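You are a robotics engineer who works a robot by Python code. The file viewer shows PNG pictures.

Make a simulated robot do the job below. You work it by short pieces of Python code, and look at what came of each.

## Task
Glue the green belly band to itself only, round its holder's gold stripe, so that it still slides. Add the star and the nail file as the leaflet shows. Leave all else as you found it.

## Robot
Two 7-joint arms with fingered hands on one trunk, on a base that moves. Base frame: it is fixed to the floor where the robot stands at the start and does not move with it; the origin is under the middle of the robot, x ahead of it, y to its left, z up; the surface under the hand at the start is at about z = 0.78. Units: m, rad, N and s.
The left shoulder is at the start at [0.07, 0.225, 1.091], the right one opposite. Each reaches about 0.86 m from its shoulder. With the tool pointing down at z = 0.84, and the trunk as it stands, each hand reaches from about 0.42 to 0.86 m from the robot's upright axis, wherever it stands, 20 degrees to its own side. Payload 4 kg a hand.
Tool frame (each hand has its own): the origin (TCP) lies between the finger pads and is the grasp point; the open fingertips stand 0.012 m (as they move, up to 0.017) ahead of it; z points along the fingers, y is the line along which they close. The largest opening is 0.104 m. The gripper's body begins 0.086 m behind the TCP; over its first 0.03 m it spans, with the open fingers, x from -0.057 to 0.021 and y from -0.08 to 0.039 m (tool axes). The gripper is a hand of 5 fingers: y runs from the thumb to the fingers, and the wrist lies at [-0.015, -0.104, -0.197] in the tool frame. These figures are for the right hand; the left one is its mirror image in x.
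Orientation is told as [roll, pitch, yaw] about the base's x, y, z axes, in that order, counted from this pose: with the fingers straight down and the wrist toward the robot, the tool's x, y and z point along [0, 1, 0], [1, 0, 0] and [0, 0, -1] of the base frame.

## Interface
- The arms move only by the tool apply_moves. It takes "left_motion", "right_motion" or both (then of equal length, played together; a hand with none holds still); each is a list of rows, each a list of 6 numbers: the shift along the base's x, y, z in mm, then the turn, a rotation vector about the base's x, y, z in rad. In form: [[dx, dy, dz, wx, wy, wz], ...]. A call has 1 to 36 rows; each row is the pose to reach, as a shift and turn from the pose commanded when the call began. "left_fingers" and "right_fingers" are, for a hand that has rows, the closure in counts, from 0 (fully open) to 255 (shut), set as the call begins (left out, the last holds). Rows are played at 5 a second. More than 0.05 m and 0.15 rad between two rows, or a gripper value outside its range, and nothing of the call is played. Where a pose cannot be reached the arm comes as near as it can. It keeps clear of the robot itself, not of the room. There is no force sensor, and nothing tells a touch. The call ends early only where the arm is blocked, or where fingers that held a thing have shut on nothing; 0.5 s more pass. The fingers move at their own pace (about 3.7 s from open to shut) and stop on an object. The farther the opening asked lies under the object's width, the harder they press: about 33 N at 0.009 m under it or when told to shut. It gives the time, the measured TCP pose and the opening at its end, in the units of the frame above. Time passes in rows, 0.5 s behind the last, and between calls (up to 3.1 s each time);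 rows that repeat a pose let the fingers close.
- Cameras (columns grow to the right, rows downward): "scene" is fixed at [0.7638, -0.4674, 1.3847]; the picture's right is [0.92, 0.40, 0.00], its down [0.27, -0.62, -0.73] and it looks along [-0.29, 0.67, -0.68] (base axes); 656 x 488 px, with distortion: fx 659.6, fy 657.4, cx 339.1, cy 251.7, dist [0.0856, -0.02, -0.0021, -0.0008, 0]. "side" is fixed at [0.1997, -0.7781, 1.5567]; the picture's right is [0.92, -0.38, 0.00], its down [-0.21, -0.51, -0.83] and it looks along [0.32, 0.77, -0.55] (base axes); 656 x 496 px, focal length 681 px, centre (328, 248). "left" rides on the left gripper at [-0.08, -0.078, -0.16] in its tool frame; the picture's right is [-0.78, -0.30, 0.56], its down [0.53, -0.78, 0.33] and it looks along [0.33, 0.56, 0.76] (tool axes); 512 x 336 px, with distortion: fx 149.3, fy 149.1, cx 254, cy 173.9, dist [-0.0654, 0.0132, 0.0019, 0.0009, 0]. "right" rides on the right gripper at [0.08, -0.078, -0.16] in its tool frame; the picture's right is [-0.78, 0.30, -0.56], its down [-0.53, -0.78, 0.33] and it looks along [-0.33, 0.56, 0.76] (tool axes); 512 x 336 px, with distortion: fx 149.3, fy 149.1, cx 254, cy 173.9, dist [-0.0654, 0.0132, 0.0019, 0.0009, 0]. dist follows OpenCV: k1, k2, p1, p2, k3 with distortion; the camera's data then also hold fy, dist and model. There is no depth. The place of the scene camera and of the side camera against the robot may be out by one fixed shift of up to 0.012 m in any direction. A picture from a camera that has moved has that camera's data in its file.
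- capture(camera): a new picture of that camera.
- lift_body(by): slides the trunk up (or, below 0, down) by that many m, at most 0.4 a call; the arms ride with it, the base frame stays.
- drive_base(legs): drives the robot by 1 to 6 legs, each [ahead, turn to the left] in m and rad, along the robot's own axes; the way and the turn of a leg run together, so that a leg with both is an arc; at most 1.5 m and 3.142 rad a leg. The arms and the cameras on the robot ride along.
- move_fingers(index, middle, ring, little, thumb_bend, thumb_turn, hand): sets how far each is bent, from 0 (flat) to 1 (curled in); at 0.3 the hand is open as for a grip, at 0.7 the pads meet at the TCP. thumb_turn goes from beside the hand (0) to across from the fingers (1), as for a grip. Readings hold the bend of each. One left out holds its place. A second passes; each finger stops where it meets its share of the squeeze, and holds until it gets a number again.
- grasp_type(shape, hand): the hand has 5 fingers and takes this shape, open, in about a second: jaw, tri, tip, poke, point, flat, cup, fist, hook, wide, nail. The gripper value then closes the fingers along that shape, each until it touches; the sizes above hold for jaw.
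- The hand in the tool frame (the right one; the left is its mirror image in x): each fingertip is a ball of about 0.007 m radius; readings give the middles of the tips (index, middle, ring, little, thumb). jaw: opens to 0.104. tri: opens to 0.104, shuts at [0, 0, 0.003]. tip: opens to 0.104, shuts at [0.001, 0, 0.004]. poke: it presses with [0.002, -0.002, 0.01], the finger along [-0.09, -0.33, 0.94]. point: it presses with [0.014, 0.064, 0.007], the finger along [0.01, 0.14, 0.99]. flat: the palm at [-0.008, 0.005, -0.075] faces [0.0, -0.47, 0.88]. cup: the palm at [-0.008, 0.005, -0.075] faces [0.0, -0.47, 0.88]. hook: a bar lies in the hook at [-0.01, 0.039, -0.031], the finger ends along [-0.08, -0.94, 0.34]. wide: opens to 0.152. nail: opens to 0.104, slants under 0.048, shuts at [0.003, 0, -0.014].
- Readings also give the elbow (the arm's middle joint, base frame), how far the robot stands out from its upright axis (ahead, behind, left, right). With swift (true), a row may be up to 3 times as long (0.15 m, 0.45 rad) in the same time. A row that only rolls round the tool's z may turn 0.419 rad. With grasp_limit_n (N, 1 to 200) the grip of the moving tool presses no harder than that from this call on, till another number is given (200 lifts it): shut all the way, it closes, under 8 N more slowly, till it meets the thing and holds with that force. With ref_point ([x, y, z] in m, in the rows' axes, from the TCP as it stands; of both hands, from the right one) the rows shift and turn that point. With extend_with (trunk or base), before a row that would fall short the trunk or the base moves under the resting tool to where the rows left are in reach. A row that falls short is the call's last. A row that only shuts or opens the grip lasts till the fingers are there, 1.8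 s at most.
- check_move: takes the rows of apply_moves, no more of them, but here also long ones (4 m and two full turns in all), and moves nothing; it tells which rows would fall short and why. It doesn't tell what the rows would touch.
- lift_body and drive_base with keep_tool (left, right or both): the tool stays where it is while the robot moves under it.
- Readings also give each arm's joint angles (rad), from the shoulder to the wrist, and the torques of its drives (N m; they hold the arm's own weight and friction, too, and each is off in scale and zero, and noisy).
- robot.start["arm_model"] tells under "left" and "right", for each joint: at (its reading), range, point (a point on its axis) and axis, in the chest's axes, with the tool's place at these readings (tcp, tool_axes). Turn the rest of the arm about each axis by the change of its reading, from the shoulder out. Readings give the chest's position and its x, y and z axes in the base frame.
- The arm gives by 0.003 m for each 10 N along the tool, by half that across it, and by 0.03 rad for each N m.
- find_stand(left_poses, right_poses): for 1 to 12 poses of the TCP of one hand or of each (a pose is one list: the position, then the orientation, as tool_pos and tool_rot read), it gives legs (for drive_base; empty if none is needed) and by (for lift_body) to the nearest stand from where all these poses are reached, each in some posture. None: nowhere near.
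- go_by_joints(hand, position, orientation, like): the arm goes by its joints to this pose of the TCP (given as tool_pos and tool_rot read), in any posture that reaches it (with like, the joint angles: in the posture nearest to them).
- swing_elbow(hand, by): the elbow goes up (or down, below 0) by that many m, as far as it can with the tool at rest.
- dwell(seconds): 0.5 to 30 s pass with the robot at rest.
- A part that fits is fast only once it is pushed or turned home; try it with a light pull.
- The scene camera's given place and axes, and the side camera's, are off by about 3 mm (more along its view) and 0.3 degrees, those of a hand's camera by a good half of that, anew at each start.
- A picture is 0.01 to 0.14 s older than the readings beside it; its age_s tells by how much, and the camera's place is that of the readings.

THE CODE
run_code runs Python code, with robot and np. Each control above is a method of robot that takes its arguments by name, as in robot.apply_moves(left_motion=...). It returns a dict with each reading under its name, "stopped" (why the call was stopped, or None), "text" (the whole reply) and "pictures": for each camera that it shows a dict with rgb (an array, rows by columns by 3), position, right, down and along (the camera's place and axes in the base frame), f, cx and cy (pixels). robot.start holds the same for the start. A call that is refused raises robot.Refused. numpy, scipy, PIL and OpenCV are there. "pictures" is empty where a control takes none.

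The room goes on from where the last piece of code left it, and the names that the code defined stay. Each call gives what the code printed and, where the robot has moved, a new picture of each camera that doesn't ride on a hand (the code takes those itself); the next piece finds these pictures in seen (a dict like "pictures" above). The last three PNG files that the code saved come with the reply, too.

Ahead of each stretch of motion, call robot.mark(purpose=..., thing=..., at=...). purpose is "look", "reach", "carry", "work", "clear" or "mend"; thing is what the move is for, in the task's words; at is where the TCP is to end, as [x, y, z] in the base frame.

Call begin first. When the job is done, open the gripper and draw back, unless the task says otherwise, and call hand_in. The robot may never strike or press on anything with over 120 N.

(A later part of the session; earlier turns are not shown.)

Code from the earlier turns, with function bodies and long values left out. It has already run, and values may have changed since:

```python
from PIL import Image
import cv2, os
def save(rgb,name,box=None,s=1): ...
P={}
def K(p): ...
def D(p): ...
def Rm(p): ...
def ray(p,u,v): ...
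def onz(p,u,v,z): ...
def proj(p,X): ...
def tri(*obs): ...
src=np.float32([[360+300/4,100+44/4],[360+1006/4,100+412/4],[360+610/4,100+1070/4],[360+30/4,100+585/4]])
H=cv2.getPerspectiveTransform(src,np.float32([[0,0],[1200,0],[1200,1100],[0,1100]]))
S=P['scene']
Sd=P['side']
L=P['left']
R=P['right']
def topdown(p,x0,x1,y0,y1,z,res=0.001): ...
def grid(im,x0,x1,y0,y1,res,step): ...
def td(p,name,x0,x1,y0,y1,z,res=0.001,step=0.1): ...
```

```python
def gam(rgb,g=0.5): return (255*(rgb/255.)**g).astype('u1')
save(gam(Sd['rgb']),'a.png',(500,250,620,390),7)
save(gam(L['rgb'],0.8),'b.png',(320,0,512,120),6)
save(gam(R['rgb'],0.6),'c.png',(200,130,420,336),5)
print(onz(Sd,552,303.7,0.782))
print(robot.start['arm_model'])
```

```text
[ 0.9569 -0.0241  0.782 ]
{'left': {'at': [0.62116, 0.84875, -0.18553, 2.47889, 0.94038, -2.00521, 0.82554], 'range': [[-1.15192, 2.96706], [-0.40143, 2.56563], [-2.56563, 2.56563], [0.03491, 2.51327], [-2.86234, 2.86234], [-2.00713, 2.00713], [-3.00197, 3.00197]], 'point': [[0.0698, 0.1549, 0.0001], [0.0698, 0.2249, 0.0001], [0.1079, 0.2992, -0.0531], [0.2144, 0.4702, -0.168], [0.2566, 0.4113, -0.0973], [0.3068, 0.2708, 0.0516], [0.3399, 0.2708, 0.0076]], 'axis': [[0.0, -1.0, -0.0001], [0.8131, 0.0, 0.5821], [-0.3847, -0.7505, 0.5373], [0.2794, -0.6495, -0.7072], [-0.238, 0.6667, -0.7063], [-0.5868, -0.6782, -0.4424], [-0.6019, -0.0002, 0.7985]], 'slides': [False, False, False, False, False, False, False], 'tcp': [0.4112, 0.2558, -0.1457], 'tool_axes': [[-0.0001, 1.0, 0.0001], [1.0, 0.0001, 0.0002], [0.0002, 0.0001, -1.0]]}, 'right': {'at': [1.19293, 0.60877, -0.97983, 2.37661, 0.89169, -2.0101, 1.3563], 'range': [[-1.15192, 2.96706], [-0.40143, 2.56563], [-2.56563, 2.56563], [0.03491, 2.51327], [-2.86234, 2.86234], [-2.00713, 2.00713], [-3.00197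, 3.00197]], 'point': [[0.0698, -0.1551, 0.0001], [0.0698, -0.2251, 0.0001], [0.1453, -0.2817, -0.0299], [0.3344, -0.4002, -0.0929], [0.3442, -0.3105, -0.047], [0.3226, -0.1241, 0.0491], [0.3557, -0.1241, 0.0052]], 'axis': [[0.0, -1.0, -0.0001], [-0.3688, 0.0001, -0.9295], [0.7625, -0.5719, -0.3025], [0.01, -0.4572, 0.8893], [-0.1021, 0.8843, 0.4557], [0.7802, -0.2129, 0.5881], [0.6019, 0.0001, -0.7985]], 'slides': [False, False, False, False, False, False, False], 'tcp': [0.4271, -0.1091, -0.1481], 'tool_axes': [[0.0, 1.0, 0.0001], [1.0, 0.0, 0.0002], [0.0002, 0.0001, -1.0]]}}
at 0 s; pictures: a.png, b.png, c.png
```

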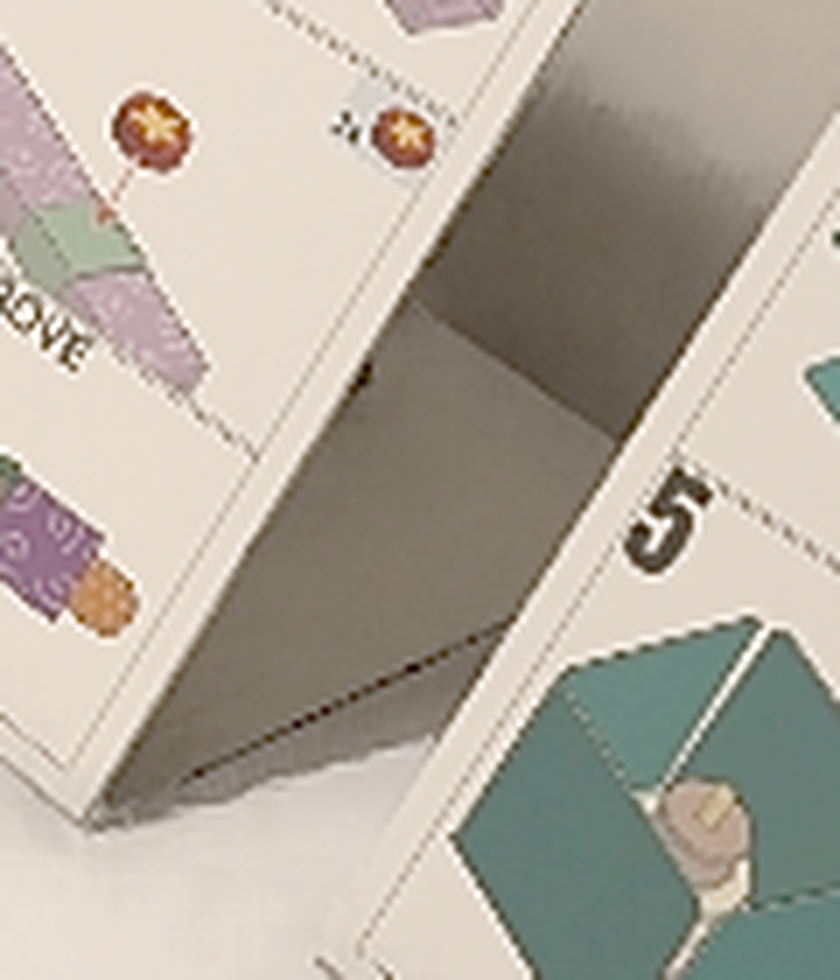

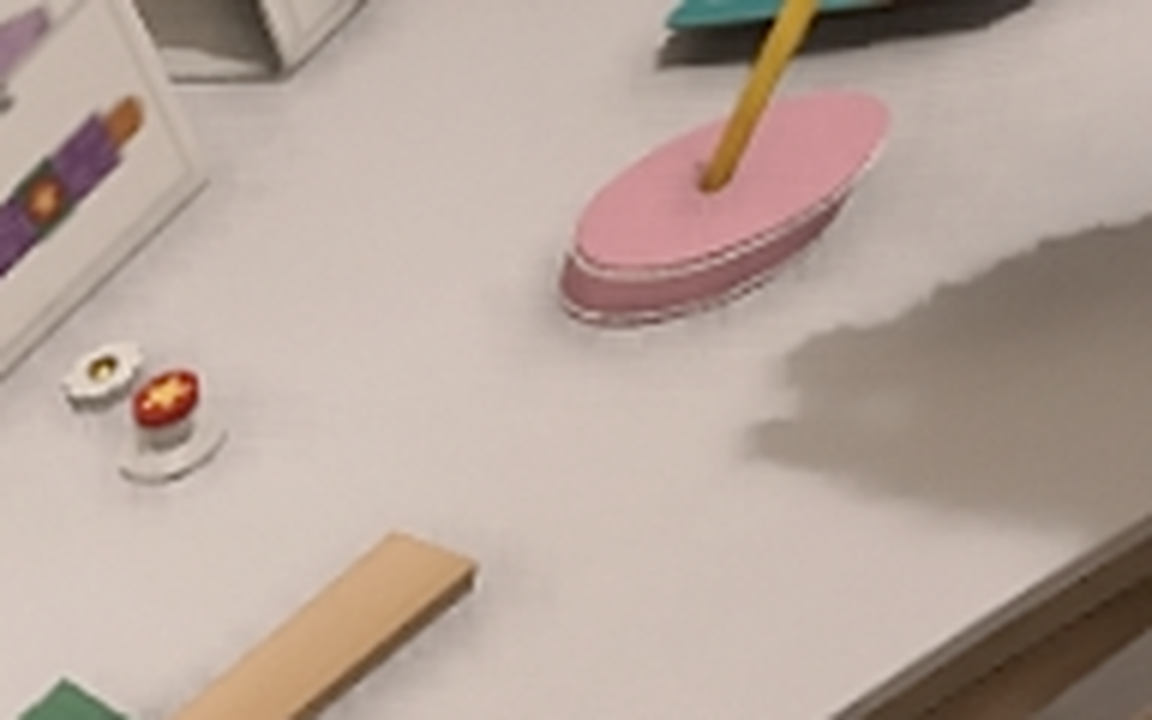

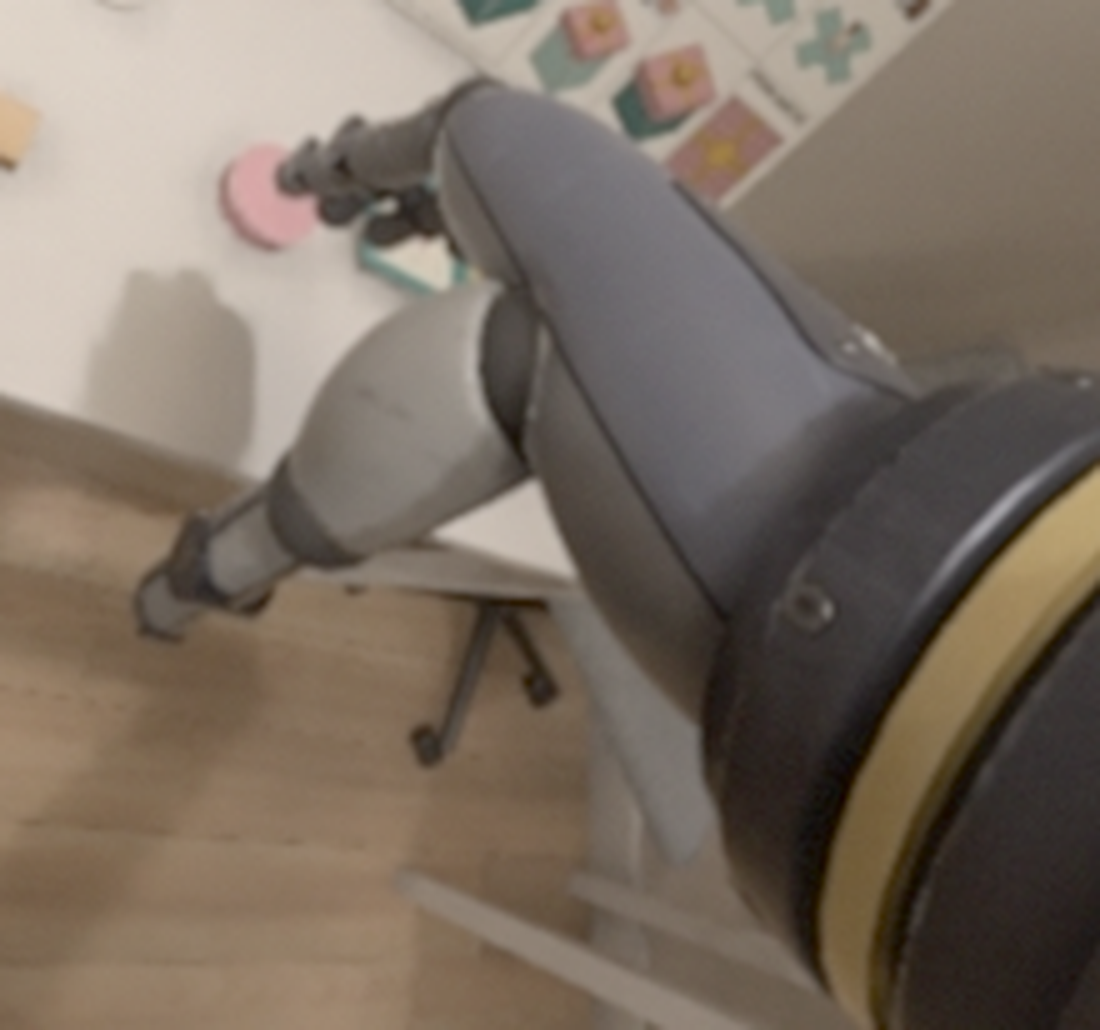

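```python
from scipy.spatial.transform import Rotation as Rot, Slerp
from scipy.optimize import least_squares
for n,(u,v,z) in dict(fl=(232,392,.797),fr=(272,352,.797),nr=(368,462,.797),nl=(325,512,.797),bnl=(340,527,.783),bnr=(383,480,.783),sl=(287,465,.797),sr=(327,422,.797)).items():
    print(n,onz(L,190+u/8-.5,70+v/8-.5,z))
def zs(u,v): return 260+u/6-.5,200+v/6-.5
pts=dict(b_nl=(175,356),b_nr=(137,438),b_fl=(711,457),b_fr=(688,543),c1=(268,415),c2=(360,435),c3=(497,460),c4=(572,475),s_ln=(498,106),s_lf=(620,126),s_rn=(192,847),s_rf=(340,875))
for n,(u,v) in pts.items(): print(n,onz(S,*zs(u,v),0.794))
R0=np.array([[0,1,0],[1,0,0],[0,0,-1.]]).T
def rpy2R(r): return Rot.from_euler('xyz',r).as_matrix()@R0
def R2rpy(M): return Rot.from_matrix(M@R0.T).as_euler('xyz')
AM=robot.start['arm_model']
def fk(h,q,chest=np.array([0,0,1.0905])):
    m=AM[h];Rr=np.eye(3);t=np.zeros(3);pts=[]
    for i in range(7):
        p=np.array(m['point'][i]);a=np.array(m['axis'][i]);a=a/np.linalg.norm(a)
        pts.append(Rr@p+t+chest)
        th=q[i]-m['at'][i];Kx=np.array([[0,-a[2],a[1]],[a[2],0,-a[0]],[-a[1],a[0],0]])
        Ri=np.eye(3)+np.sin(th)*Kx+(1-np.cos(th))*Kx@Kx
        t=t+Rr@(p-Ri@p);Rr=Rr@Ri
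    return Rr@np.array(m['tcp'])+t+chest,Rr@np.array(m['tool_axes']).T,np.array(pts)
def ik(h,p,M,q0=None,chest=np.array([0,0,1.0905])):
    m=AM[h];rg=np.array(m['range']);q0=np.clip(np.array(m['at'] if q0 is None else q0),rg[:,0]+1e-3,rg[:,1]-1e-3)
    def f(q):
        a,B,_=fk(h,q,chest);return np.r_[(a-p),0.2*Rot.from_matrix(B@M.T).as_rotvec(),0.0005*(q-q0)]
    s=least_squares(f,q0,bounds=(rg[:,0],rg[:,1]));return s.x,np.linalg.norm(s.fun[:6]),fk(h,s.x,chest)[2]
def ori(yaw,roll=0,pitch=0):  # degrees; roll about the closing line
    return Rot.from_euler('z',yaw,degrees=True).as_matrix()@Rot.from_euler('x',roll,degrees=True).as_matrix()@Rot.from_euler('y',pitch,degrees=True).as_matrix()@R0
for roll in (25,35,45):
  for ch in ([0,0,1.09],[0,0,1.0],[0.06,0,1.09]):
    M=ori(-80,roll);q,e,pt=ik('left',np.array([0.795,0.337,0.791]),M,chest=np.array(ch))
    q2,e2,pt2=ik('left',np.array([0.53,0.05,0.803]),ori(9,roll),chest=np.array(ch))
    print(roll,ch,M[:,2],round(e,4),q.round(2),pt[5],'|',round(e2,4),q2.round(2),pt2[3])
```

```text
fl [0.9011 0.3739 0.797 ]
fr [0.903  0.3439 0.797 ]
nr [0.7757 0.3149 0.797 ]
nl [0.7682 0.3433 0.797 ]
bnl [0.7717 0.3458 0.783 ]
bnr [0.7777 0.3173 0.783 ]
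sl [0.8163 0.355  0.797 ]
sr [0.821  0.3274 0.797 ]
b_nl [0.4547 0.0795 0.794 ]
b_nr [0.4587 0.0535 0.794 ]
b_fl [0.5726 0.0967 0.794 ]
b_fr [0.5773 0.0712 0.794 ]
c1 [0.4812 0.0709 0.794 ]
c2 [0.5018 0.0732 0.794 ]
c3 [0.5315 0.0778 0.794 ]
c4 [0.5477 0.08   0.794 ]
s_ln [0.4854 0.1855 0.794 ]
s_lf [0.5142 0.1901 0.794 ]
s_rn [ 0.5195 -0.0421  0.794 ]
s_rf [ 0.5484 -0.0371  0.794 ]
25 [0, 0, 1.09] [ 0.4162  0.0734 -0.9063] 0.0268 [ 1.32  0.31 -0.32  0.13  1.13 -1.11 -2.03] [0.6726 0.4115 0.9754] | 0.0 [ 1.14  0.18 -1.39  1.66  0.43 -2.01  1.2 ] [0.3697 0.2663 0.957 ]
25 [0, 0, 1.0] [ 0.4162  0.0734 -0.9063] 0.0198 [ 1.47  0.32 -0.32  0.13  1.07 -1.24 -1.93] [0.6813 0.4165 0.973 ] | 0.0 [ 1.49  0.2  -1.52  1.71  0.82 -2.01  1.34] [0.3961 0.2723 0.9747]
25 [0.06, 0, 1.09] [ 0.4162  0.0734 -0.9063] 0.0 [ 1.08  0.42 -0.27  0.6   1.12 -1.32 -1.81] [0.7082 0.4277 0.9761] | 0.0 [ 1.35  0.21 -1.67  1.86  0.74 -2.01  1.57] [0.4483 0.274  1.0162]
35 [0, 0, 1.09] [ 0.5649  0.0996 -0.8192] 0.0077 [ 1.29  0.32 -0.17  0.13  1.08 -1.06 -2.18] [0.6678 0.4172 0.9609] | 0.0 [ 1.32  0.1  -1.63  1.54  0.63 -2.01  1.28] [0.3896 0.2383 1.0071]
35 [0, 0, 1.0] [ 0.5649  0.0996 -0.8192] 0.0001 [ 1.38  0.34 -0.23  0.25  1.05 -1.21 -2.01] [0.6775 0.4223 0.9612] | 0.0 [ 1.61  0.1  -1.7   1.61  0.94 -2.01  1.33] [0.4    0.2395 1.0105]
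35 [0.06, 0, 1.09] [ 0.5649  0.0996 -0.8192] 0.0 [ 0.9   0.48 -0.25  0.88  1.18 -1.2  -1.8 ] [0.6776 0.4223 0.9612] | 0.0 [ 1.47  0.09 -1.84  1.74  0.9  -2.01  1.58] [0.4583 0.2338 1.0532]
45 [0, 0, 1.09] [ 0.6964  0.1228 -0.7071] 0.0 [ 1.06  0.37 -0.18  0.52  1.18 -1.02 -2.15] [0.6499 0.4175 0.9411] | 0.0 [ 1.43 -0.01 -1.82  1.42  0.78 -2.01  1.28] [0.3954 0.2008 1.0376]
45 [0, 0, 1.0] [ 0.6964  0.1228 -0.7071] 0.0 [ 1.12  0.43 -0.26  0.71  1.15 -1.14 -1.92] [0.65   0.4175 0.9411] | 0.0 [ 1.69 -0.01 -1.86  1.5   1.04 -2.01  1.29] [0.3979 0.2021 1.0347]
45 [0.06, 0, 1.09] [ 0.6964  0.1228 -0.7071] 0.0 [ 0.77  0.51 -0.23  1.05  1.21 -1.06 -1.87] [0.65   0.4175 0.9411] | 0.0 [ 1.55 -0.05 -1.98  1.62  1.03 -2.01  1.55] [0.4585 0.1912 1.0766]
at 0 s; pictures: none, as the robot has not moved
```

```python
def zs2(u,v): return 340+u/4-.5,v/4-.5
def zd2(u,v): return 120+u/4-.5,130+v/4-.5
print('blue far top',tri((S,*zs2(722,303)),(Sd,*zd2(666,127))))
print('blue near top',tri((S,*zs2(683,497)),(Sd,*zd2(778,213))))
print('yellow far top',tri((S,*zs2(432,270)),(Sd,*zd2(480,185))))
print('rack near far corner top',tri((S,*zs2(692,652)),(Sd,*zd2(808,340))))
print('rack near near corner top',tri((S,*zs2(333,603)),(Sd,*zd2(586,405))))
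print('bow',tri((S,*zs2(257,733)),(Sd,*zd2(668,490))))
st=robot.start
def pose(r,h): return np.array(r[h+'_tool_pos']),rpy2R(r[h+'_tool_rot'])
# spheres of the right hand in its tool frame
SPH=[([-0.015,-0.104,-0.197],0.052),([-0.015,-0.071,-0.153],0.040),([-0.015,-0.045,-0.125],0.033),([0.0,-0.02,-0.10],0.024),([-0.035,-0.02,-0.10],0.024),([0.003,0.01,-0.08],0.02),([-0.038,0.01,-0.08],0.02),([0.085,-0.086,-0.171],0.03),([0.003,-0.035,-0.07],0.018)]
def sph(h,p,M):
    s=np.array([-1,1,1]) if h=='left' else np.ones(3)
    return [(p+M@(np.array(c)*s),r) for c,r in SPH]
def overlay(pic,spheres,box,s,name,lines=[]):
    im=np.array(Image.fromarray(gam(pic['rgb'],0.7)).crop(box).resize((int((box[2]-box[0])*s),int((box[3]-box[1])*s)),Image.LANCZOS))
    f=lambda X:(proj(pic,X)+.5-np.array(box[:2]))*s
    for c,r in spheres:
        u=f(c)[0];d=(c-pic['position'])@pic['along']
        cv2.circle(im,(int(round(u[0])),int(round(u[1]))),max(1,int(round(r/d*pic['f']*s))),(0,255,255),1)
    for l in lines:
        cv2.polylines(im,[np.round(f(np.array(l))*16).astype('i4')],False,(0,255,255),1,cv2.LINE_AA,4)
    if name: Image.fromarray(im).save(name)
    return im
def tips(r,h):
    p,M=pose(r,h);return p+np.array(r[h+'_fingertips'])@M.T
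al=sph('right',*pose(st,'right'))+sph('left',*pose(st,'left'))+[(t,0.007) for h in('left','right') for t in tips(st,h)]
overlay(S,al,(0,0,380,320),3.4,'a.png');overlay(Sd,al,(60,70,280,240),5,'b.png');
```

```text
blue far top (array([0.6417, 0.5339, 0.8742]), [0.002168721178926305, 0.002168721178926126])
blue near top (array([0.6587, 0.4007, 0.8743]), [0.00907283090753934, 0.009072830907539403])
yellow far top (array([0.528 , 0.517 , 0.8713]), [0.0003847281353836486, 0.0003847281353840826])
rack near far corner top (array([0.6736, 0.4013, 0.8014]), [0.0017766651811092027, 0.0017766651811091582])
rack near near corner top (array([0.5396, 0.3759, 0.8054]), [0.00287711644127803, 0.0028771164412780396])
bow (array([0.546 , 0.2662, 0.8192]), [0.0022952237557179, 0.002295223755718101])
at 0 s; pictures: a.png, b.png
```

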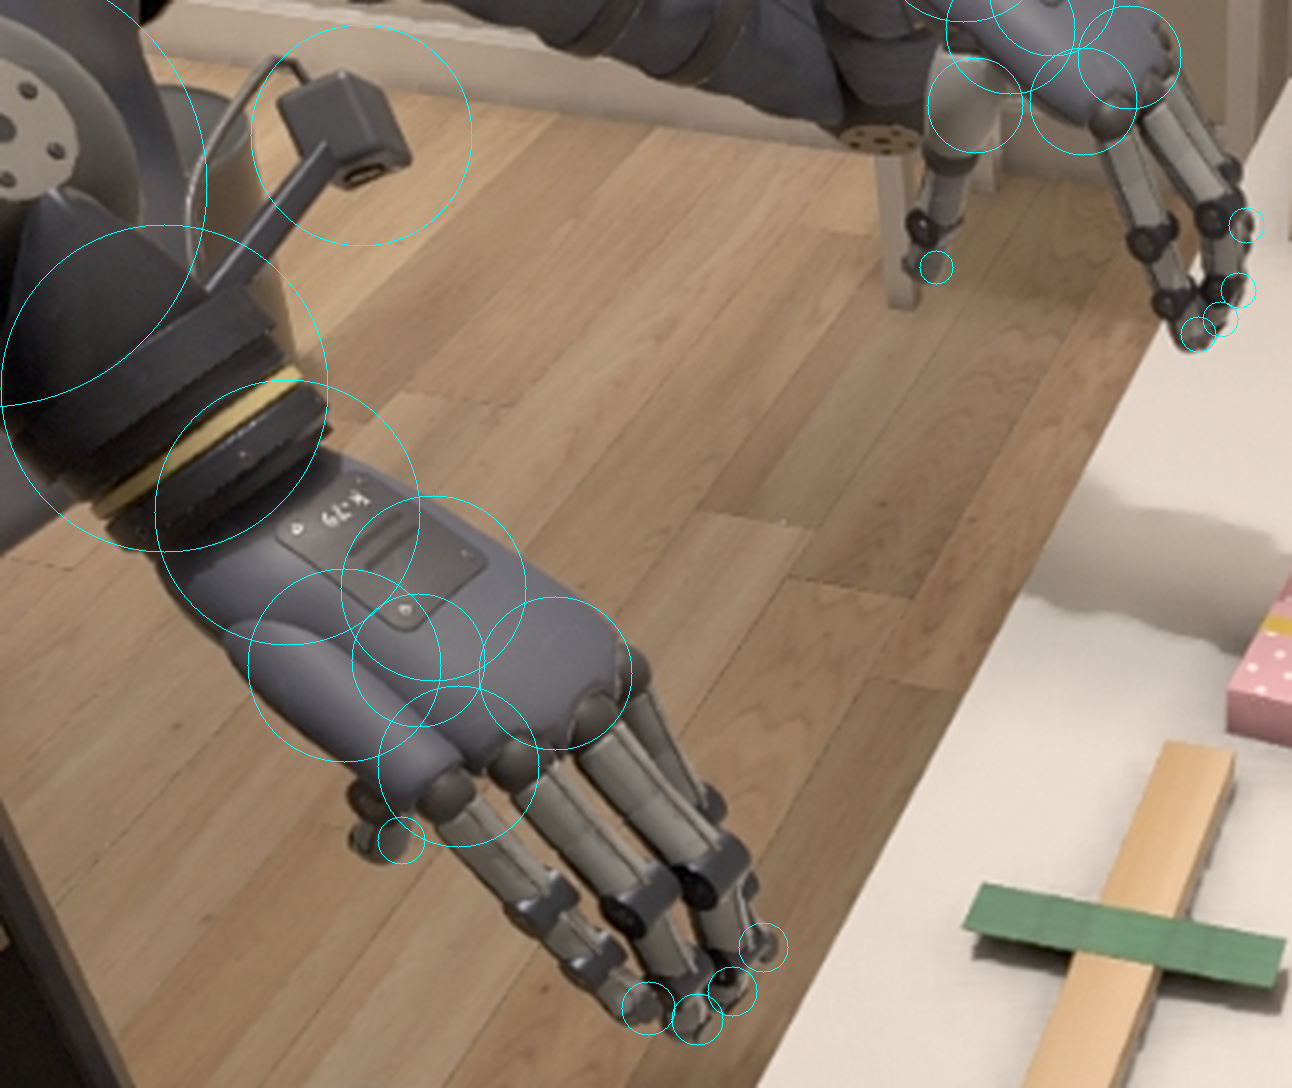

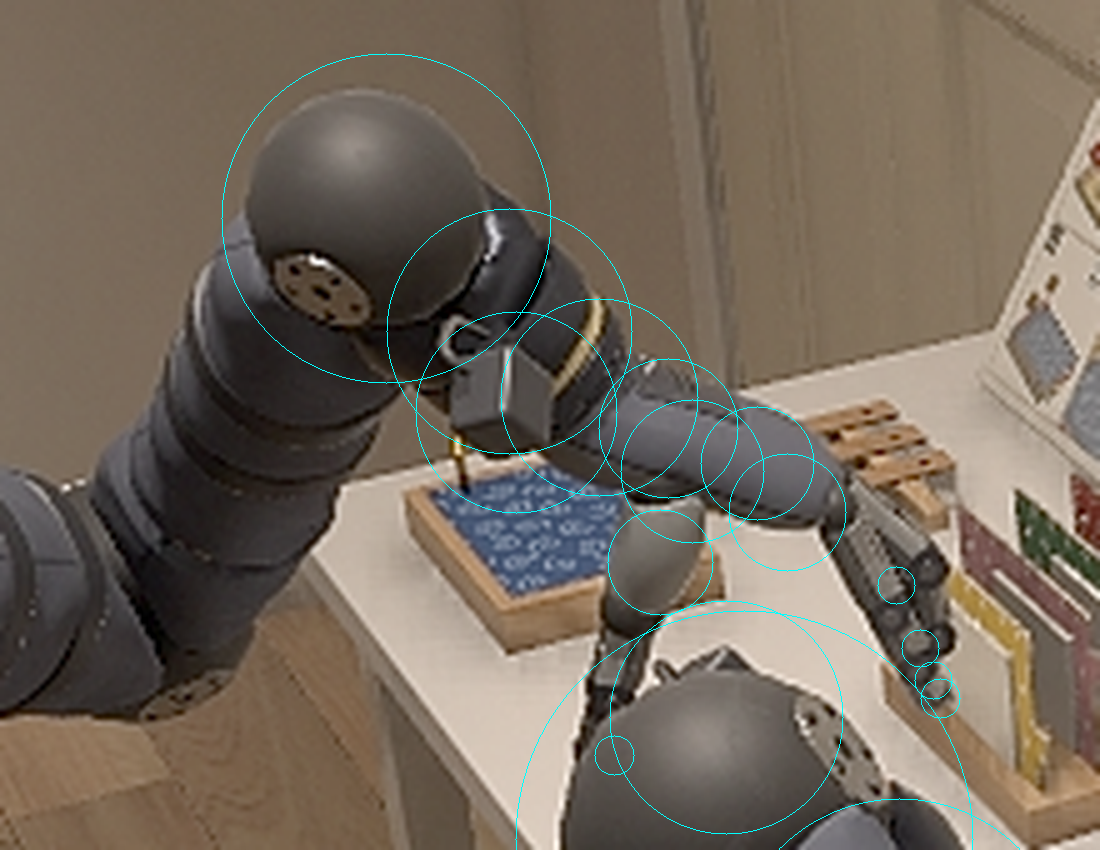

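```python
from scipy.interpolate import PchipInterpolator
last=robot.start
CMD={h:pose(last,h) for h in('left','right')}
def sync(r,hs=('left','right')):
    global last
    last=r
    for h in hs: CMD[h]=pose(r,h)
def plan(h,wps,v=0.035,w=0.12,n=None):
    p0,M0=CMD[h];ps=[p0];Ms=[M0]
    for wp in wps:
        if isinstance(wp,tuple) and len(wp)==2: p,M=wp
        else: p,M=wp,None
        ps.append(np.array(p,float));Ms.append(Ms[-1] if M is None else M)
    rv=np.array([Rot.from_matrix(M@M0.T).as_rotvec() for M in Ms]);ps=np.array(ps)
    c=[max(np.linalg.norm(ps[i+1]-ps[i])/v,Rot.from_matrix(Ms[i+1]@Ms[i].T).magnitude()/w,1e-3) for i in range(len(ps)-1)]
    s=np.r_[0,np.cumsum(c)]
    if n is None: n=int(np.ceil(s[-1]*1.25))+1
    t=np.linspace(0,1,401);vel=np.minimum(1,np.minimum(t,1-t)/0.2+0.05);u=np.cumsum(vel);u=(u-u[0])/(u[-1]-u[0])
    ss=np.interp(np.arange(1,n+1)/n,t,u)*s[-1]
    return np.c_[(PchipInterpolator(s,ps)(ss)-p0)*1000,PchipInterpolator(s,rv)(ss)]
def rows2poses(h,rows):
    p0,M0=CMD[h];return [(p0+r[:3]/1000,Rot.from_rotvec(r[3:]).as_matrix()@M0) for r in np.array(rows)]
def show(r,hs):
    print('t',r['clock'],'stopped:',r['stopped'],'chest',r['chest position'])
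    for h in hs:
        p,M=pose(r,h)
        print(h,p,'err mm',((p-CMD[h][0])*1000).round(1),'rot err',Rot.from_matrix(M@CMD[h][1].T).as_rotvec().round(3),'w',r[h+'_width'],'bend',r[h+'_bend'],'\n  q',r[h+'_joint angles'],'elbow',r[h+'_elbow'],'\n  tq',r[h+'_joint torques'])
def play(rows,**kw):
    global last
    r=robot.apply_moves(**{h+'_motion':np.array(x).tolist() for h,x in rows.items()},**kw)
    for h,x in rows.items(): CMD[h]=rows2poses(h,x)[-1]
    last=r;show(r,rows.keys())
    if r['stopped'] or any(np.linalg.norm(pose(r,h)[0]-CMD[h][0])>0.006 for h in rows):
        print(r['text'][:700])
    return r
def mv(h,wps,v=0.035,w=0.12,n=None,f=None,hold=0,**kw):
    rows=plan(h,wps,v,w,n)
    if hold: rows=np.r_[rows,np.repeat(rows[-1:],hold,0)]
    if f is not None: kw[h+'_fingers']=int(f)
    return play({h:rows},**kw)
def chk(h,wps,v=0.035,w=0.12,n=None):
    rows=plan(h,wps,v,w,n);r=robot.check_move(**{h+'_motion':rows.tolist()});print(len(rows),r['text'][:600]);return rows
def cap(c): 
    P[c]=robot.capture(camera=c)['pictures'][c];return P[c]
TH=np.radians(9.2);ef=np.array([np.cos(TH),np.sin(TH),0]);el=np.array([-np.sin(TH),np.cos(TH),0]);ez=np.array([0,0,1.])
def T(f,l,z): return f*ef+l*el+z*ez
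def Ti(p): return np.array(p)@np.array([ef,el,ez]).T
up=ef*0.5+ez*0.866;nr=-ef*0.866+ez*0.5
BOX={'lf':(T(0.761,-0.053,0.782)+up*0.153,np.array([up,el,nr]),[0.155,0.21,0.004]),
     'sb':(T(0.779,0.50,0.782)+up*0.153,np.array([up,el,nr]),[0.155,0.212,0.004]),
     'rack':(T(0.662,0.36,0.828),np.array([ef,el,ez]),[0.068,0.07,0.047]),
     'lid':(np.array([0.553,0.268,0.80]),np.eye(3),[0.053,0.053,0.024])}
def bdist(c,b):
    q=np.abs(b[1]@(c-b[0]))-b[2];return np.linalg.norm(np.maximum(q,0))+min(q.max(),0)
SPH0=list(SPH);SPH[7]=([0.084,-0.084,-0.169],0.021)
def clear(h,poses,extra=[]):
    s=np.array([-1,1,1]) if h=='left' else np.ones(3);out={}
    for k,b in BOX.items():
        out[k]=min((round(bdist(c,b)-r,4),i,j) for i,(p,M) in enumerate(poses) for j,(c,r) in enumerate(sph(h,p,M)+[(p+M@(np.array(c)*s),r) for c,r in extra]))
    return out
pre=np.array([0.735,0.338,0.885]);Mg=ori(-77.1,20)
robot.mark(purpose='reach',thing='holder',at=pre.tolist())
r=robot.drive_base(legs=[[0.06,0]]);print(r['robot x, y, heading'],r['stopped'])
r=robot.grasp_type(shape='tri',hand='left');sync(r);show(r,['left','right']);print(r['left_fingertips'])
FX=[([0.01,0.045,-0.032],0.01),([-0.011,0.052,-0.034],0.01),([0.006,0.032,0.008],0.008),([0,-0.032,0.006],0.009),([0.012,0.024,-0.066],0.012)]
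rows=chk('left',[([0.60,0.30,0.945],ori(-50,12)),(pre,Mg)]);print(clear('left',rows2poses('left',rows),FX))
print(clear('left',[(np.array([0.7945,0.335,0.799]),Mg)],FX))
```

```text
[0.0618, -0.0015, 0.001] None
t 2.5 stopped: None chest [0.0612, 0.0003, 1.0917]
left [0.4704 0.2578 0.9444] err mm [0. 0. 0.] rot err [0. 0. 0.] w 0.1019 bend [0.31, 0.3, 0.93, 0.92, 0.3, 0.97] 
  q [0.621, 0.848, -0.185, 2.478, 0.941, -2.005, 0.826] elbow [0.2714, 0.4728, 0.9213] 
  tq [10.65, 6.18, 2.81, 0.82, -0.48, 0.46, -0.12]
right [ 0.4885 -0.1083  0.9421] err mm [0. 0. 0.] rot err [0. 0. 0.] w 0.1037 bend [0.3, 0.3, 0.3, 0.3, 0.3, 0.97] 
  q [1.194, 0.609, -0.979, 2.377, 0.892, -2.011, 1.356] elbow [0.394, -0.3983, 0.9962] 
  tq [11.56, 0.76, 5.57, -0.03, -0.78, 0.19, 0.04]
[[-0.0078, 0.0579, 0.002], [0.0089, 0.0595, 0.0039], [0.0252, -0.0063, -0.0517], [0.0372, -0.0089, -0.0564], [0.0001, -0.0584, 0.0022]]
16 every row is in reach
left fingertips at the last pose, as now bent (base frame): [[0.742, 0.279, 0.88], [0.758, 0.282, 0.885], [0.741, 0.345, 0.944], [0.749, 0.349, 0.951], [0.723, 0.395, 0.884]]
{'lf': (np.float64(0.0304), 15, 11), 'sb': (np.float64(0.0505), 15, 12), 'rack': (np.float64(0.044), 13, 12), 'lid': (np.float64(0.0982), 11, 12)}
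{'lf': (np.float64(0.0085), 0, 13), 'sb': (np.float64(0.026), 0, 2), 'rack': (np.float64(0.0343), 0, 7), 'lid': (np.float64(0.108), 0, 7)}
at 2 s; pictures: scene, side
```

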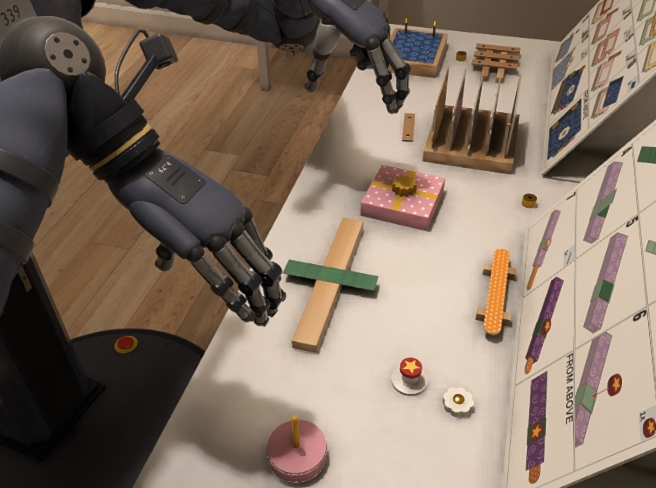

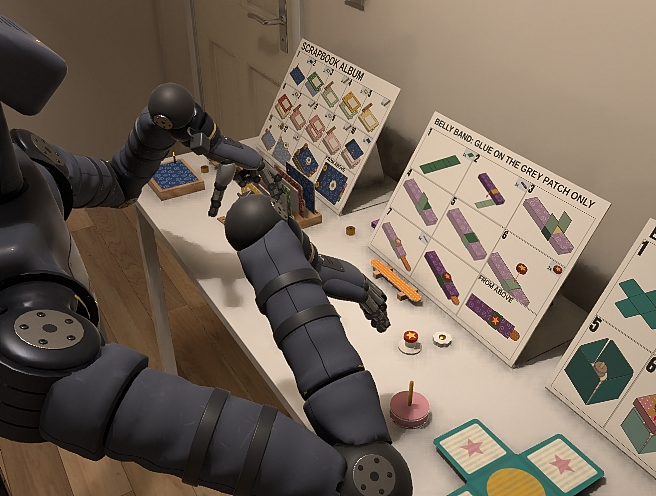

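```python
L1=cap('left');R1=cap('right')
r=play({'left':rows},left_fingers=135);print(r['left_fingertips'])
L2=cap('left');save(gam(L2['rgb'],0.8),'a.png',None,2.6)
save(R1['rgb'],'b.png',None,2)
```

```text
t 6.1 stopped: None chest [0.0615, 0.0003, 1.0916]
left [0.7346 0.3352 0.8863] err mm [-0.4 -2.8  1.3] rot err [-0.     0.    -0.002] w 0.0482 bend [0.51, 0.51, 0.95, 0.96, 0.52, 1.0] 
  q [1.051, 0.682, -0.506, 1.103, 1.377, -1.449, -1.34] elbow [0.3645, 0.4262, 0.9742] 
  tq [17.57, 5.29, 3.85, 4.54, 0.56, 0.57, -0.06]
[[-0.0088, 0.0308, 0.0042], [0.0094, 0.0327, 0.0038], [0.0247, -0.0077, -0.0548], [0.0362, -0.0095, -0.0622], [-0.0002, -0.0322, 0.0032]]
at 6 s; pictures: scene, side, a.png, b.png
```

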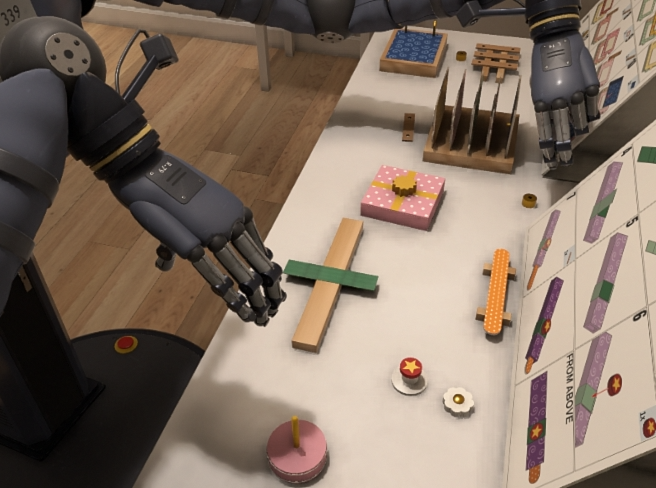

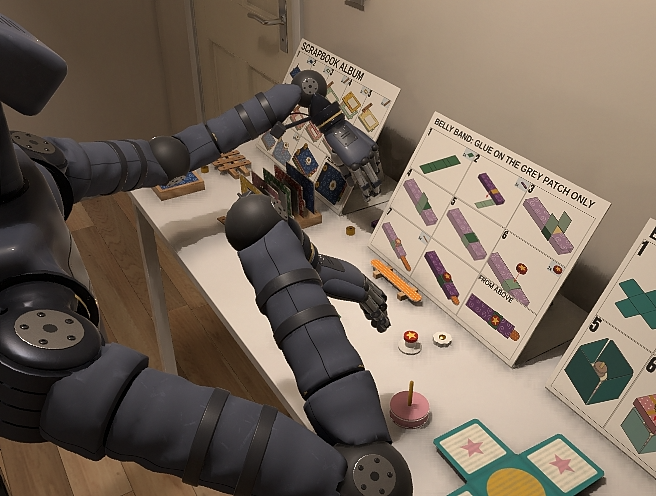

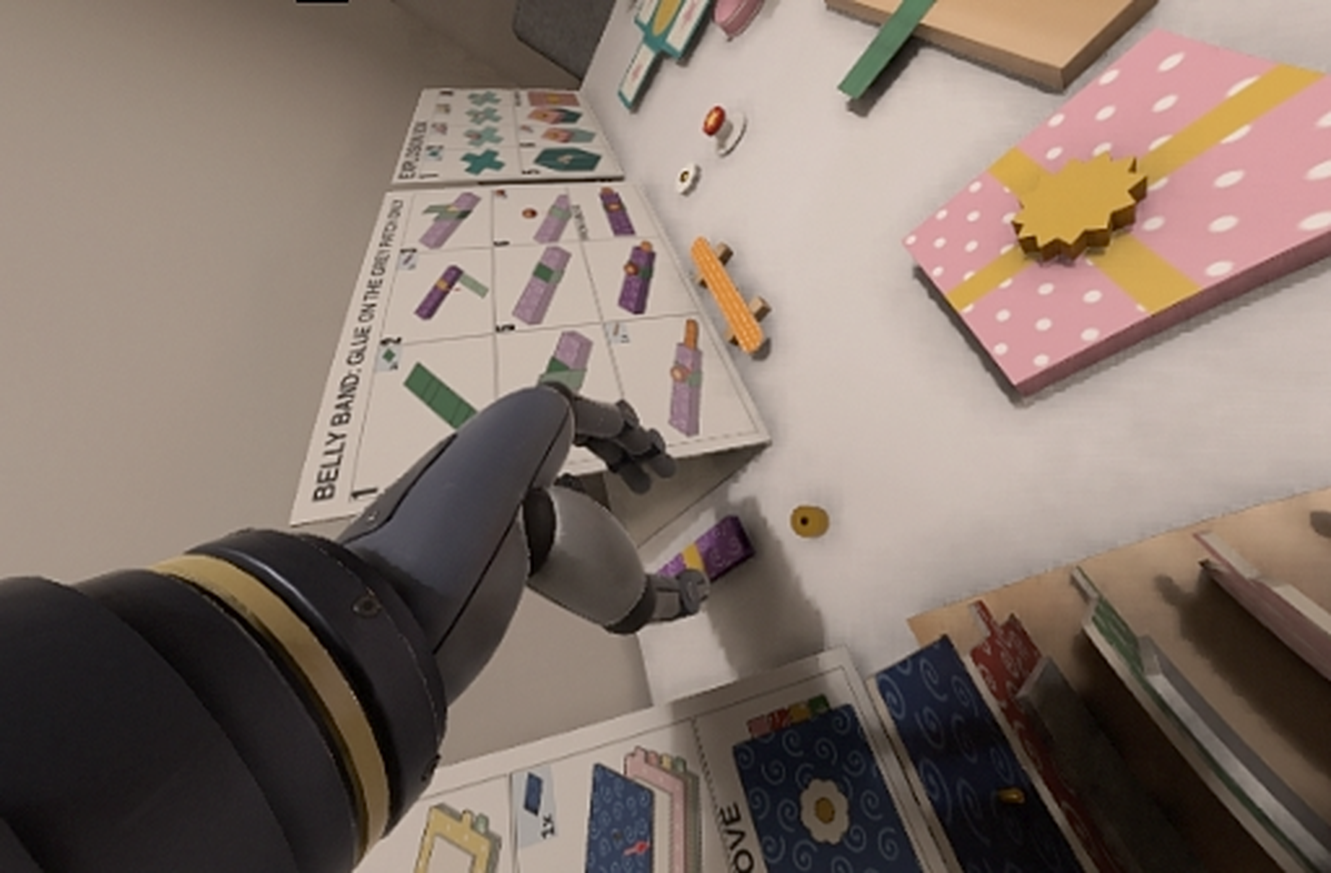

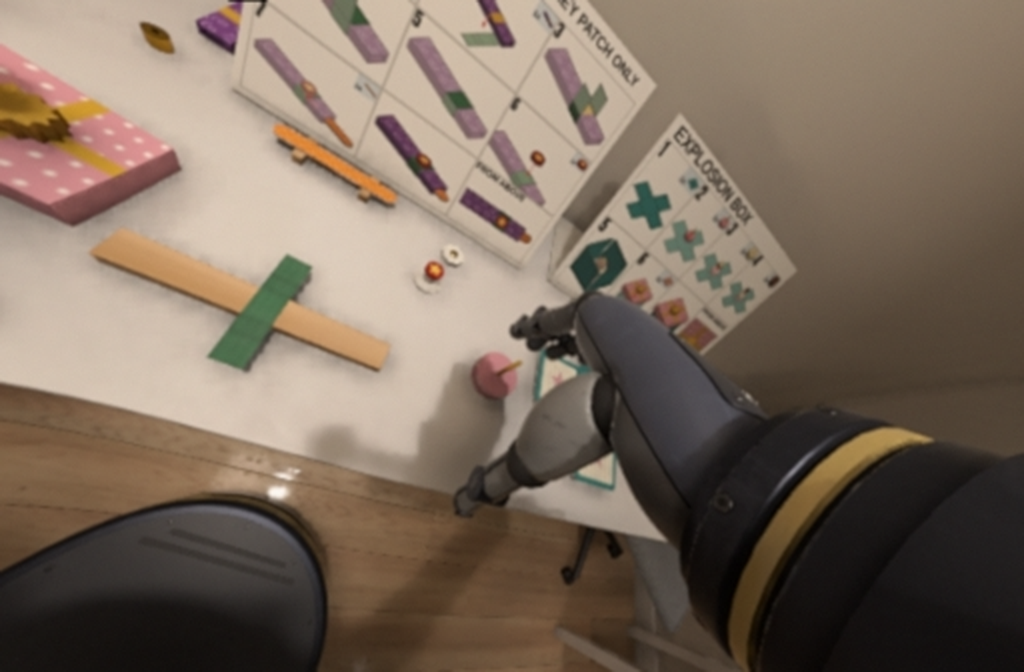

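```python
save(gam(L2['rgb'],0.6),'a.png',(210,160,330,250),10)
save(gam(L2['rgb'],0.8),'b.png',(190,0,370,90),7)
td(dict(L2,rgb=gam(L2['rgb'],0.7)),'c.png',0.68,1.0,0.1,0.46,0.797,0.0004,0.02);
print(L2['position'])
```

```text
[0.5899 0.3835 1.0097]
at 6 s; pictures: a.png, b.png, c.png
```

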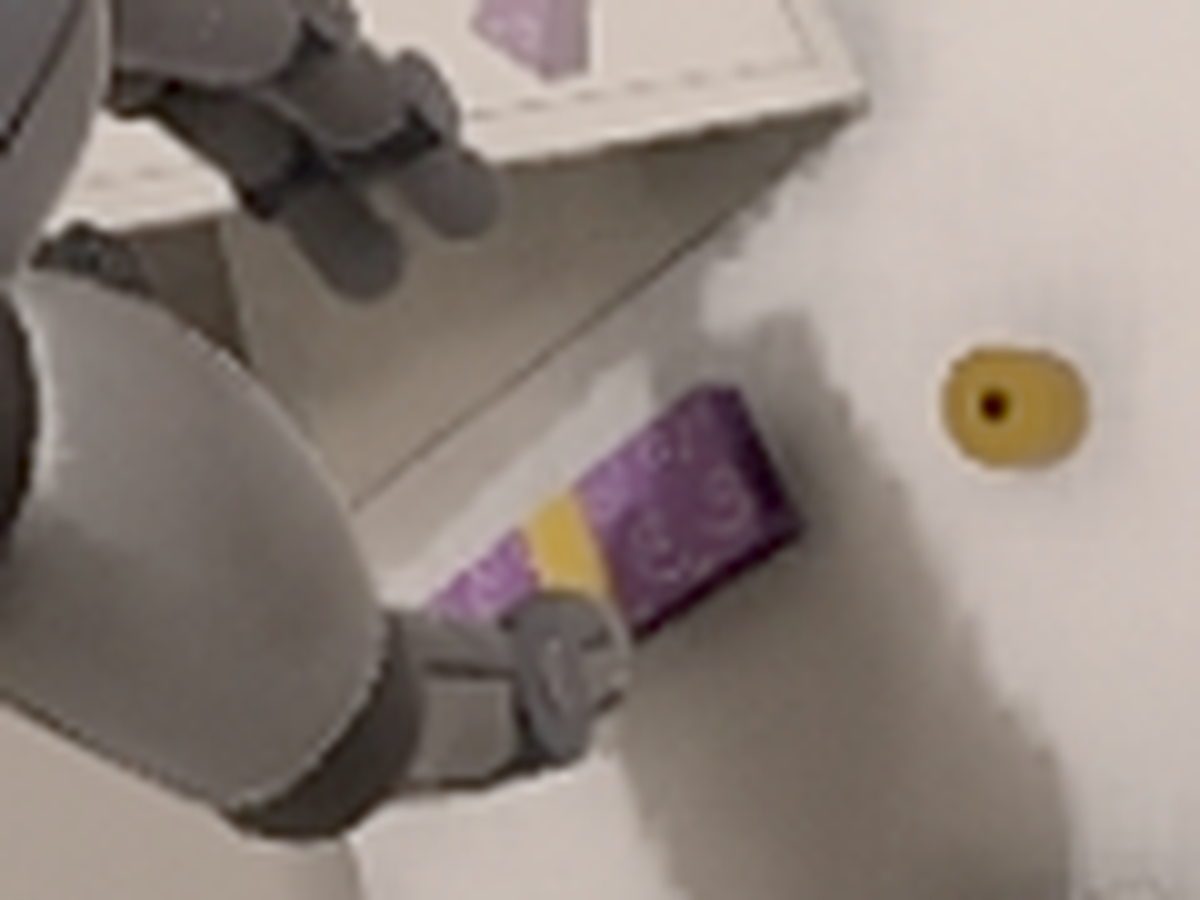

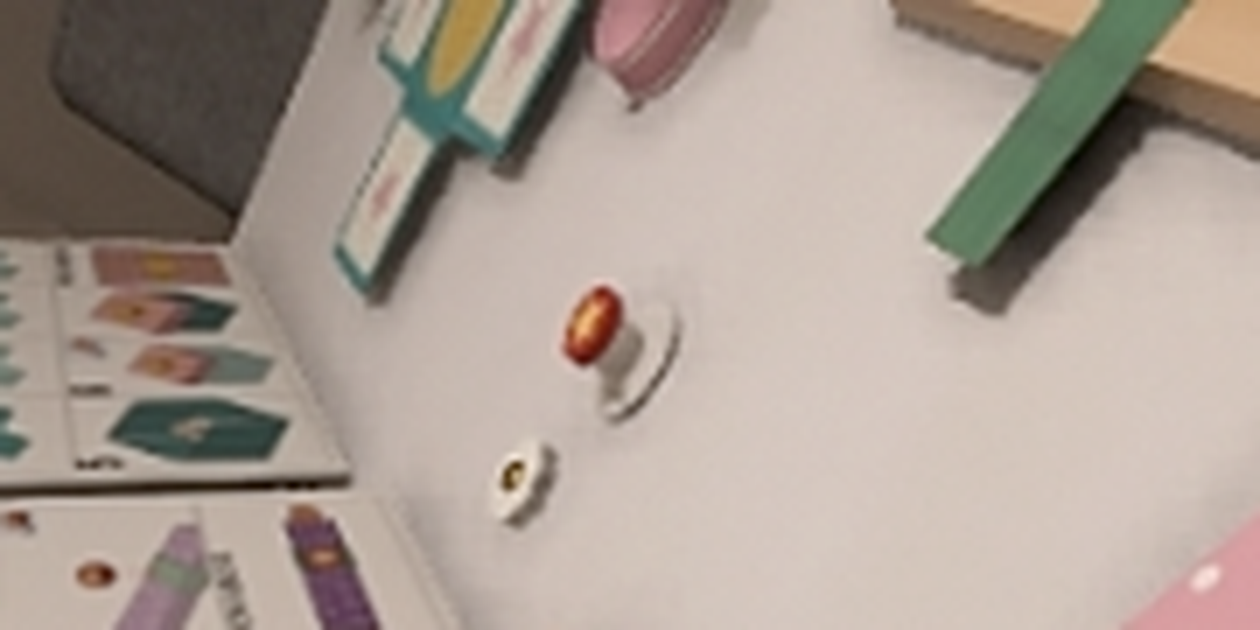

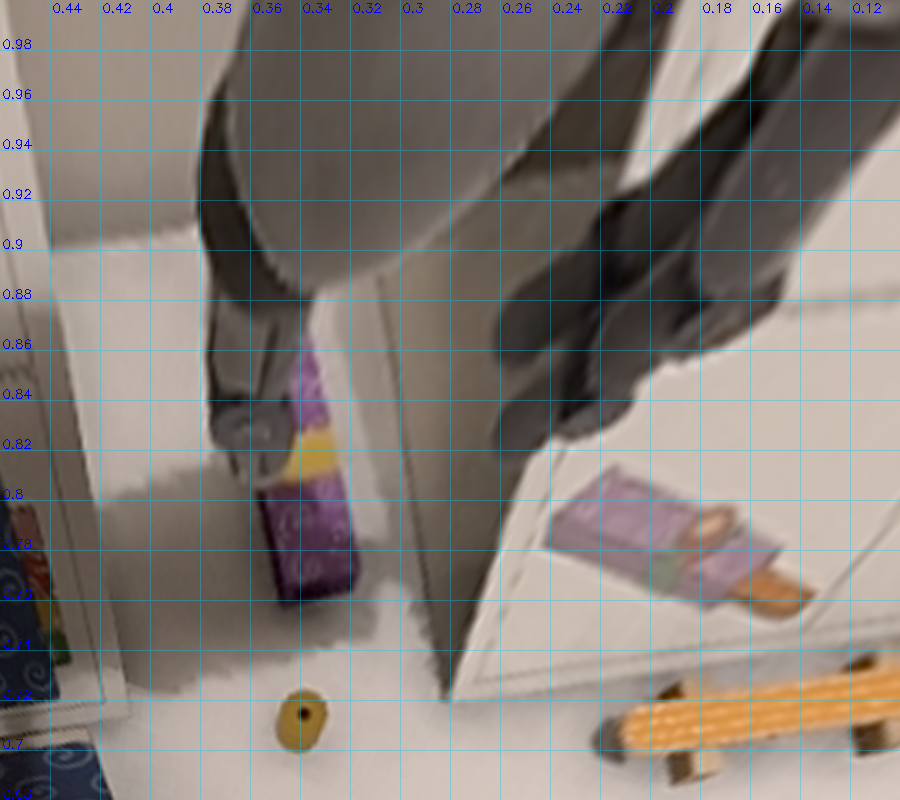

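```python
from scipy.ndimage import map_coordinates
S2=seen['scene'];Sd2=seen['side'];rL2=last
def adj(p,d):  # d: shift and turn in the camera's own axes
    M=Rm(p);M2=Rot.from_rotvec(d[3:]).as_matrix().T@M
    return dict(p,position=np.array(p['position'])+M.T@d[:3],right=M2[0],down=M2[1],along=M2[2])
def projf(p,X):
    C=(np.atleast_2d(X)-p['position'])@Rm(p).T
    x=C[:,0]/C[:,2];y=C[:,1]/C[:,2];k1,k2,p1,p2,k3=D(p);r2=x*x+y*y;f=1+k1*r2+k2*r2*r2
    return np.c_[(x*f+2*p1*x*y+p2*(r2+2*x*x))*p['f']+p['cx'],(y*f+p1*(r2+2*y*y)+2*p2*x*y)*p.get('fy',p['f'])+p['cy']]
def find_edge(p,A,B,ts,rng=3,thr=6):
    X=A+np.outer(ts,B-A);u=projf(p,X);u2=projf(p,X+(B-A)*1e-3);t=u2-u;t/=np.linalg.norm(t,axis=1)[:,None];nn=np.c_[-t[:,1],t[:,0]]
    s=np.arange(-rng-1.5,rng+1.51,0.25);out=[];im=p['rgb'].astype('f4');Hh,W=im.shape[:2]
    for i in range(len(ts)):
        if not(5<u[i,0]<W-6 and 5<u[i,1]<Hh-6) or (X[i]-p['position'])@p['along']<0.03: continue
        pr=0
        for o in(-0.7,0,0.7):
            q=u[i]+np.outer(s,nn[i])+o*t[i];pr=pr+np.stack([map_coordinates(im[...,c],[q[:,1],q[:,0]],order=1) for c in range(3)],1)/3
        g=np.linalg.norm(pr[4:]-pr[:-4],axis=1);sc=s[2:-2];k=4+np.argmax(g[4:-4])
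        if g[k]<thr or g[k]<g[k-1] or g[k]<g[k+1]: continue
        w=np.maximum(g[k-4:k+5]-0.5*g[k],0);out.append((ts[i],u[i]+nn[i]*(w@sc[k-4:k+5])/w.sum(),nn[i]))
    return out
def rect(cx,cy,z,yaw,a,b):
    f=np.array([np.cos(yaw),np.sin(yaw),0]);l=np.array([-np.sin(yaw),np.cos(yaw),0]);c=np.array([cx,cy,z])
    return [c-f*a/2-l*b/2,c+f*a/2-l*b/2,c+f*a/2+l*b/2,c-f*a/2+l*b/2]  # edges: right, far, left, near
mod0=dict(strip=[0.517,0.0745,0.794,0.15,0.029,0.23],band=[0.516,0.0755,0.7945,0.15,0.12,0.026],lid=[0.553,0.268,0.808,0.0,0.1,0.1],hold=[0.836,0.344,0.796,0.22,0.134,0.029],edge=[0.422,0.782,0.15],leaf=[0.7575,0.069,0.785,0.155,1.047,0.303,0.419])
def edges(m):
    E={}
    for k in('strip','band','lid','hold'):
        c=rect(*m[k])
        for i in range(4):E[k+str(i)]=(c[i],c[(i+1)%4])
    x,z,a=m['edge'];l=np.array([-np.sin(a),np.cos(a),0]);E['edge']=(np.array([x,0,z])-0.05*l,np.array([x,0,z])+0.2*l)
    x,y,z,a,t,hh,w=m['leaf'];l=np.array([-np.sin(a),np.cos(a),0]);u=np.array([np.cos(a)*np.cos(t),np.sin(a)*np.cos(t),np.sin(t)]);c=np.array([x,y,z])
    E['leafL']=(c+l*w/2,c+l*w/2+u*hh);E['leafR']=(c-l*w/2,c-l*w/2+u*hh);E['leafT']=(c+l*w/2+u*hh,c-l*w/2+u*hh)
    return E
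for u,v in [(168,661),(421,713),(356,872),(85,812)]: print(onz(S,*zs2(u,v),0.808))
print(tri((S,*zs2(421,713)),(L2,1018/2.6-.5,388/2.6-.5),(Sd,*zd2(718,440))),tri((S,*zs2(356,872)),(L2,902/2.6-.5,241/2.6-.5),(Sd,*zd2(800,538))))
print(onz(L,700/2,418/2,0.782),onz(R,100,346/2,0.782),onz(S,262,240,0.782))
```

```text
[0.4971 0.3062 0.808 ]
[0.5935 0.312  0.808 ]
[0.5998 0.2159 0.808 ]
[0.5028 0.2097 0.808 ]
(array([0.5929, 0.3204, 0.8047]), [0.002447431535937879, 0.002115954869914574, 0.002603947961262309]) (array([0.5988, 0.2224, 0.8055]), [0.0022831043824703464, 0.0017429412684019784, 0.0027142712857464867])
[0.3814 0.1629 0.782 ] [0.4072 0.0958 0.782 ] [0.398  0.1098 0.782 ]
at 6 s; pictures: none, as the robot has not moved
```

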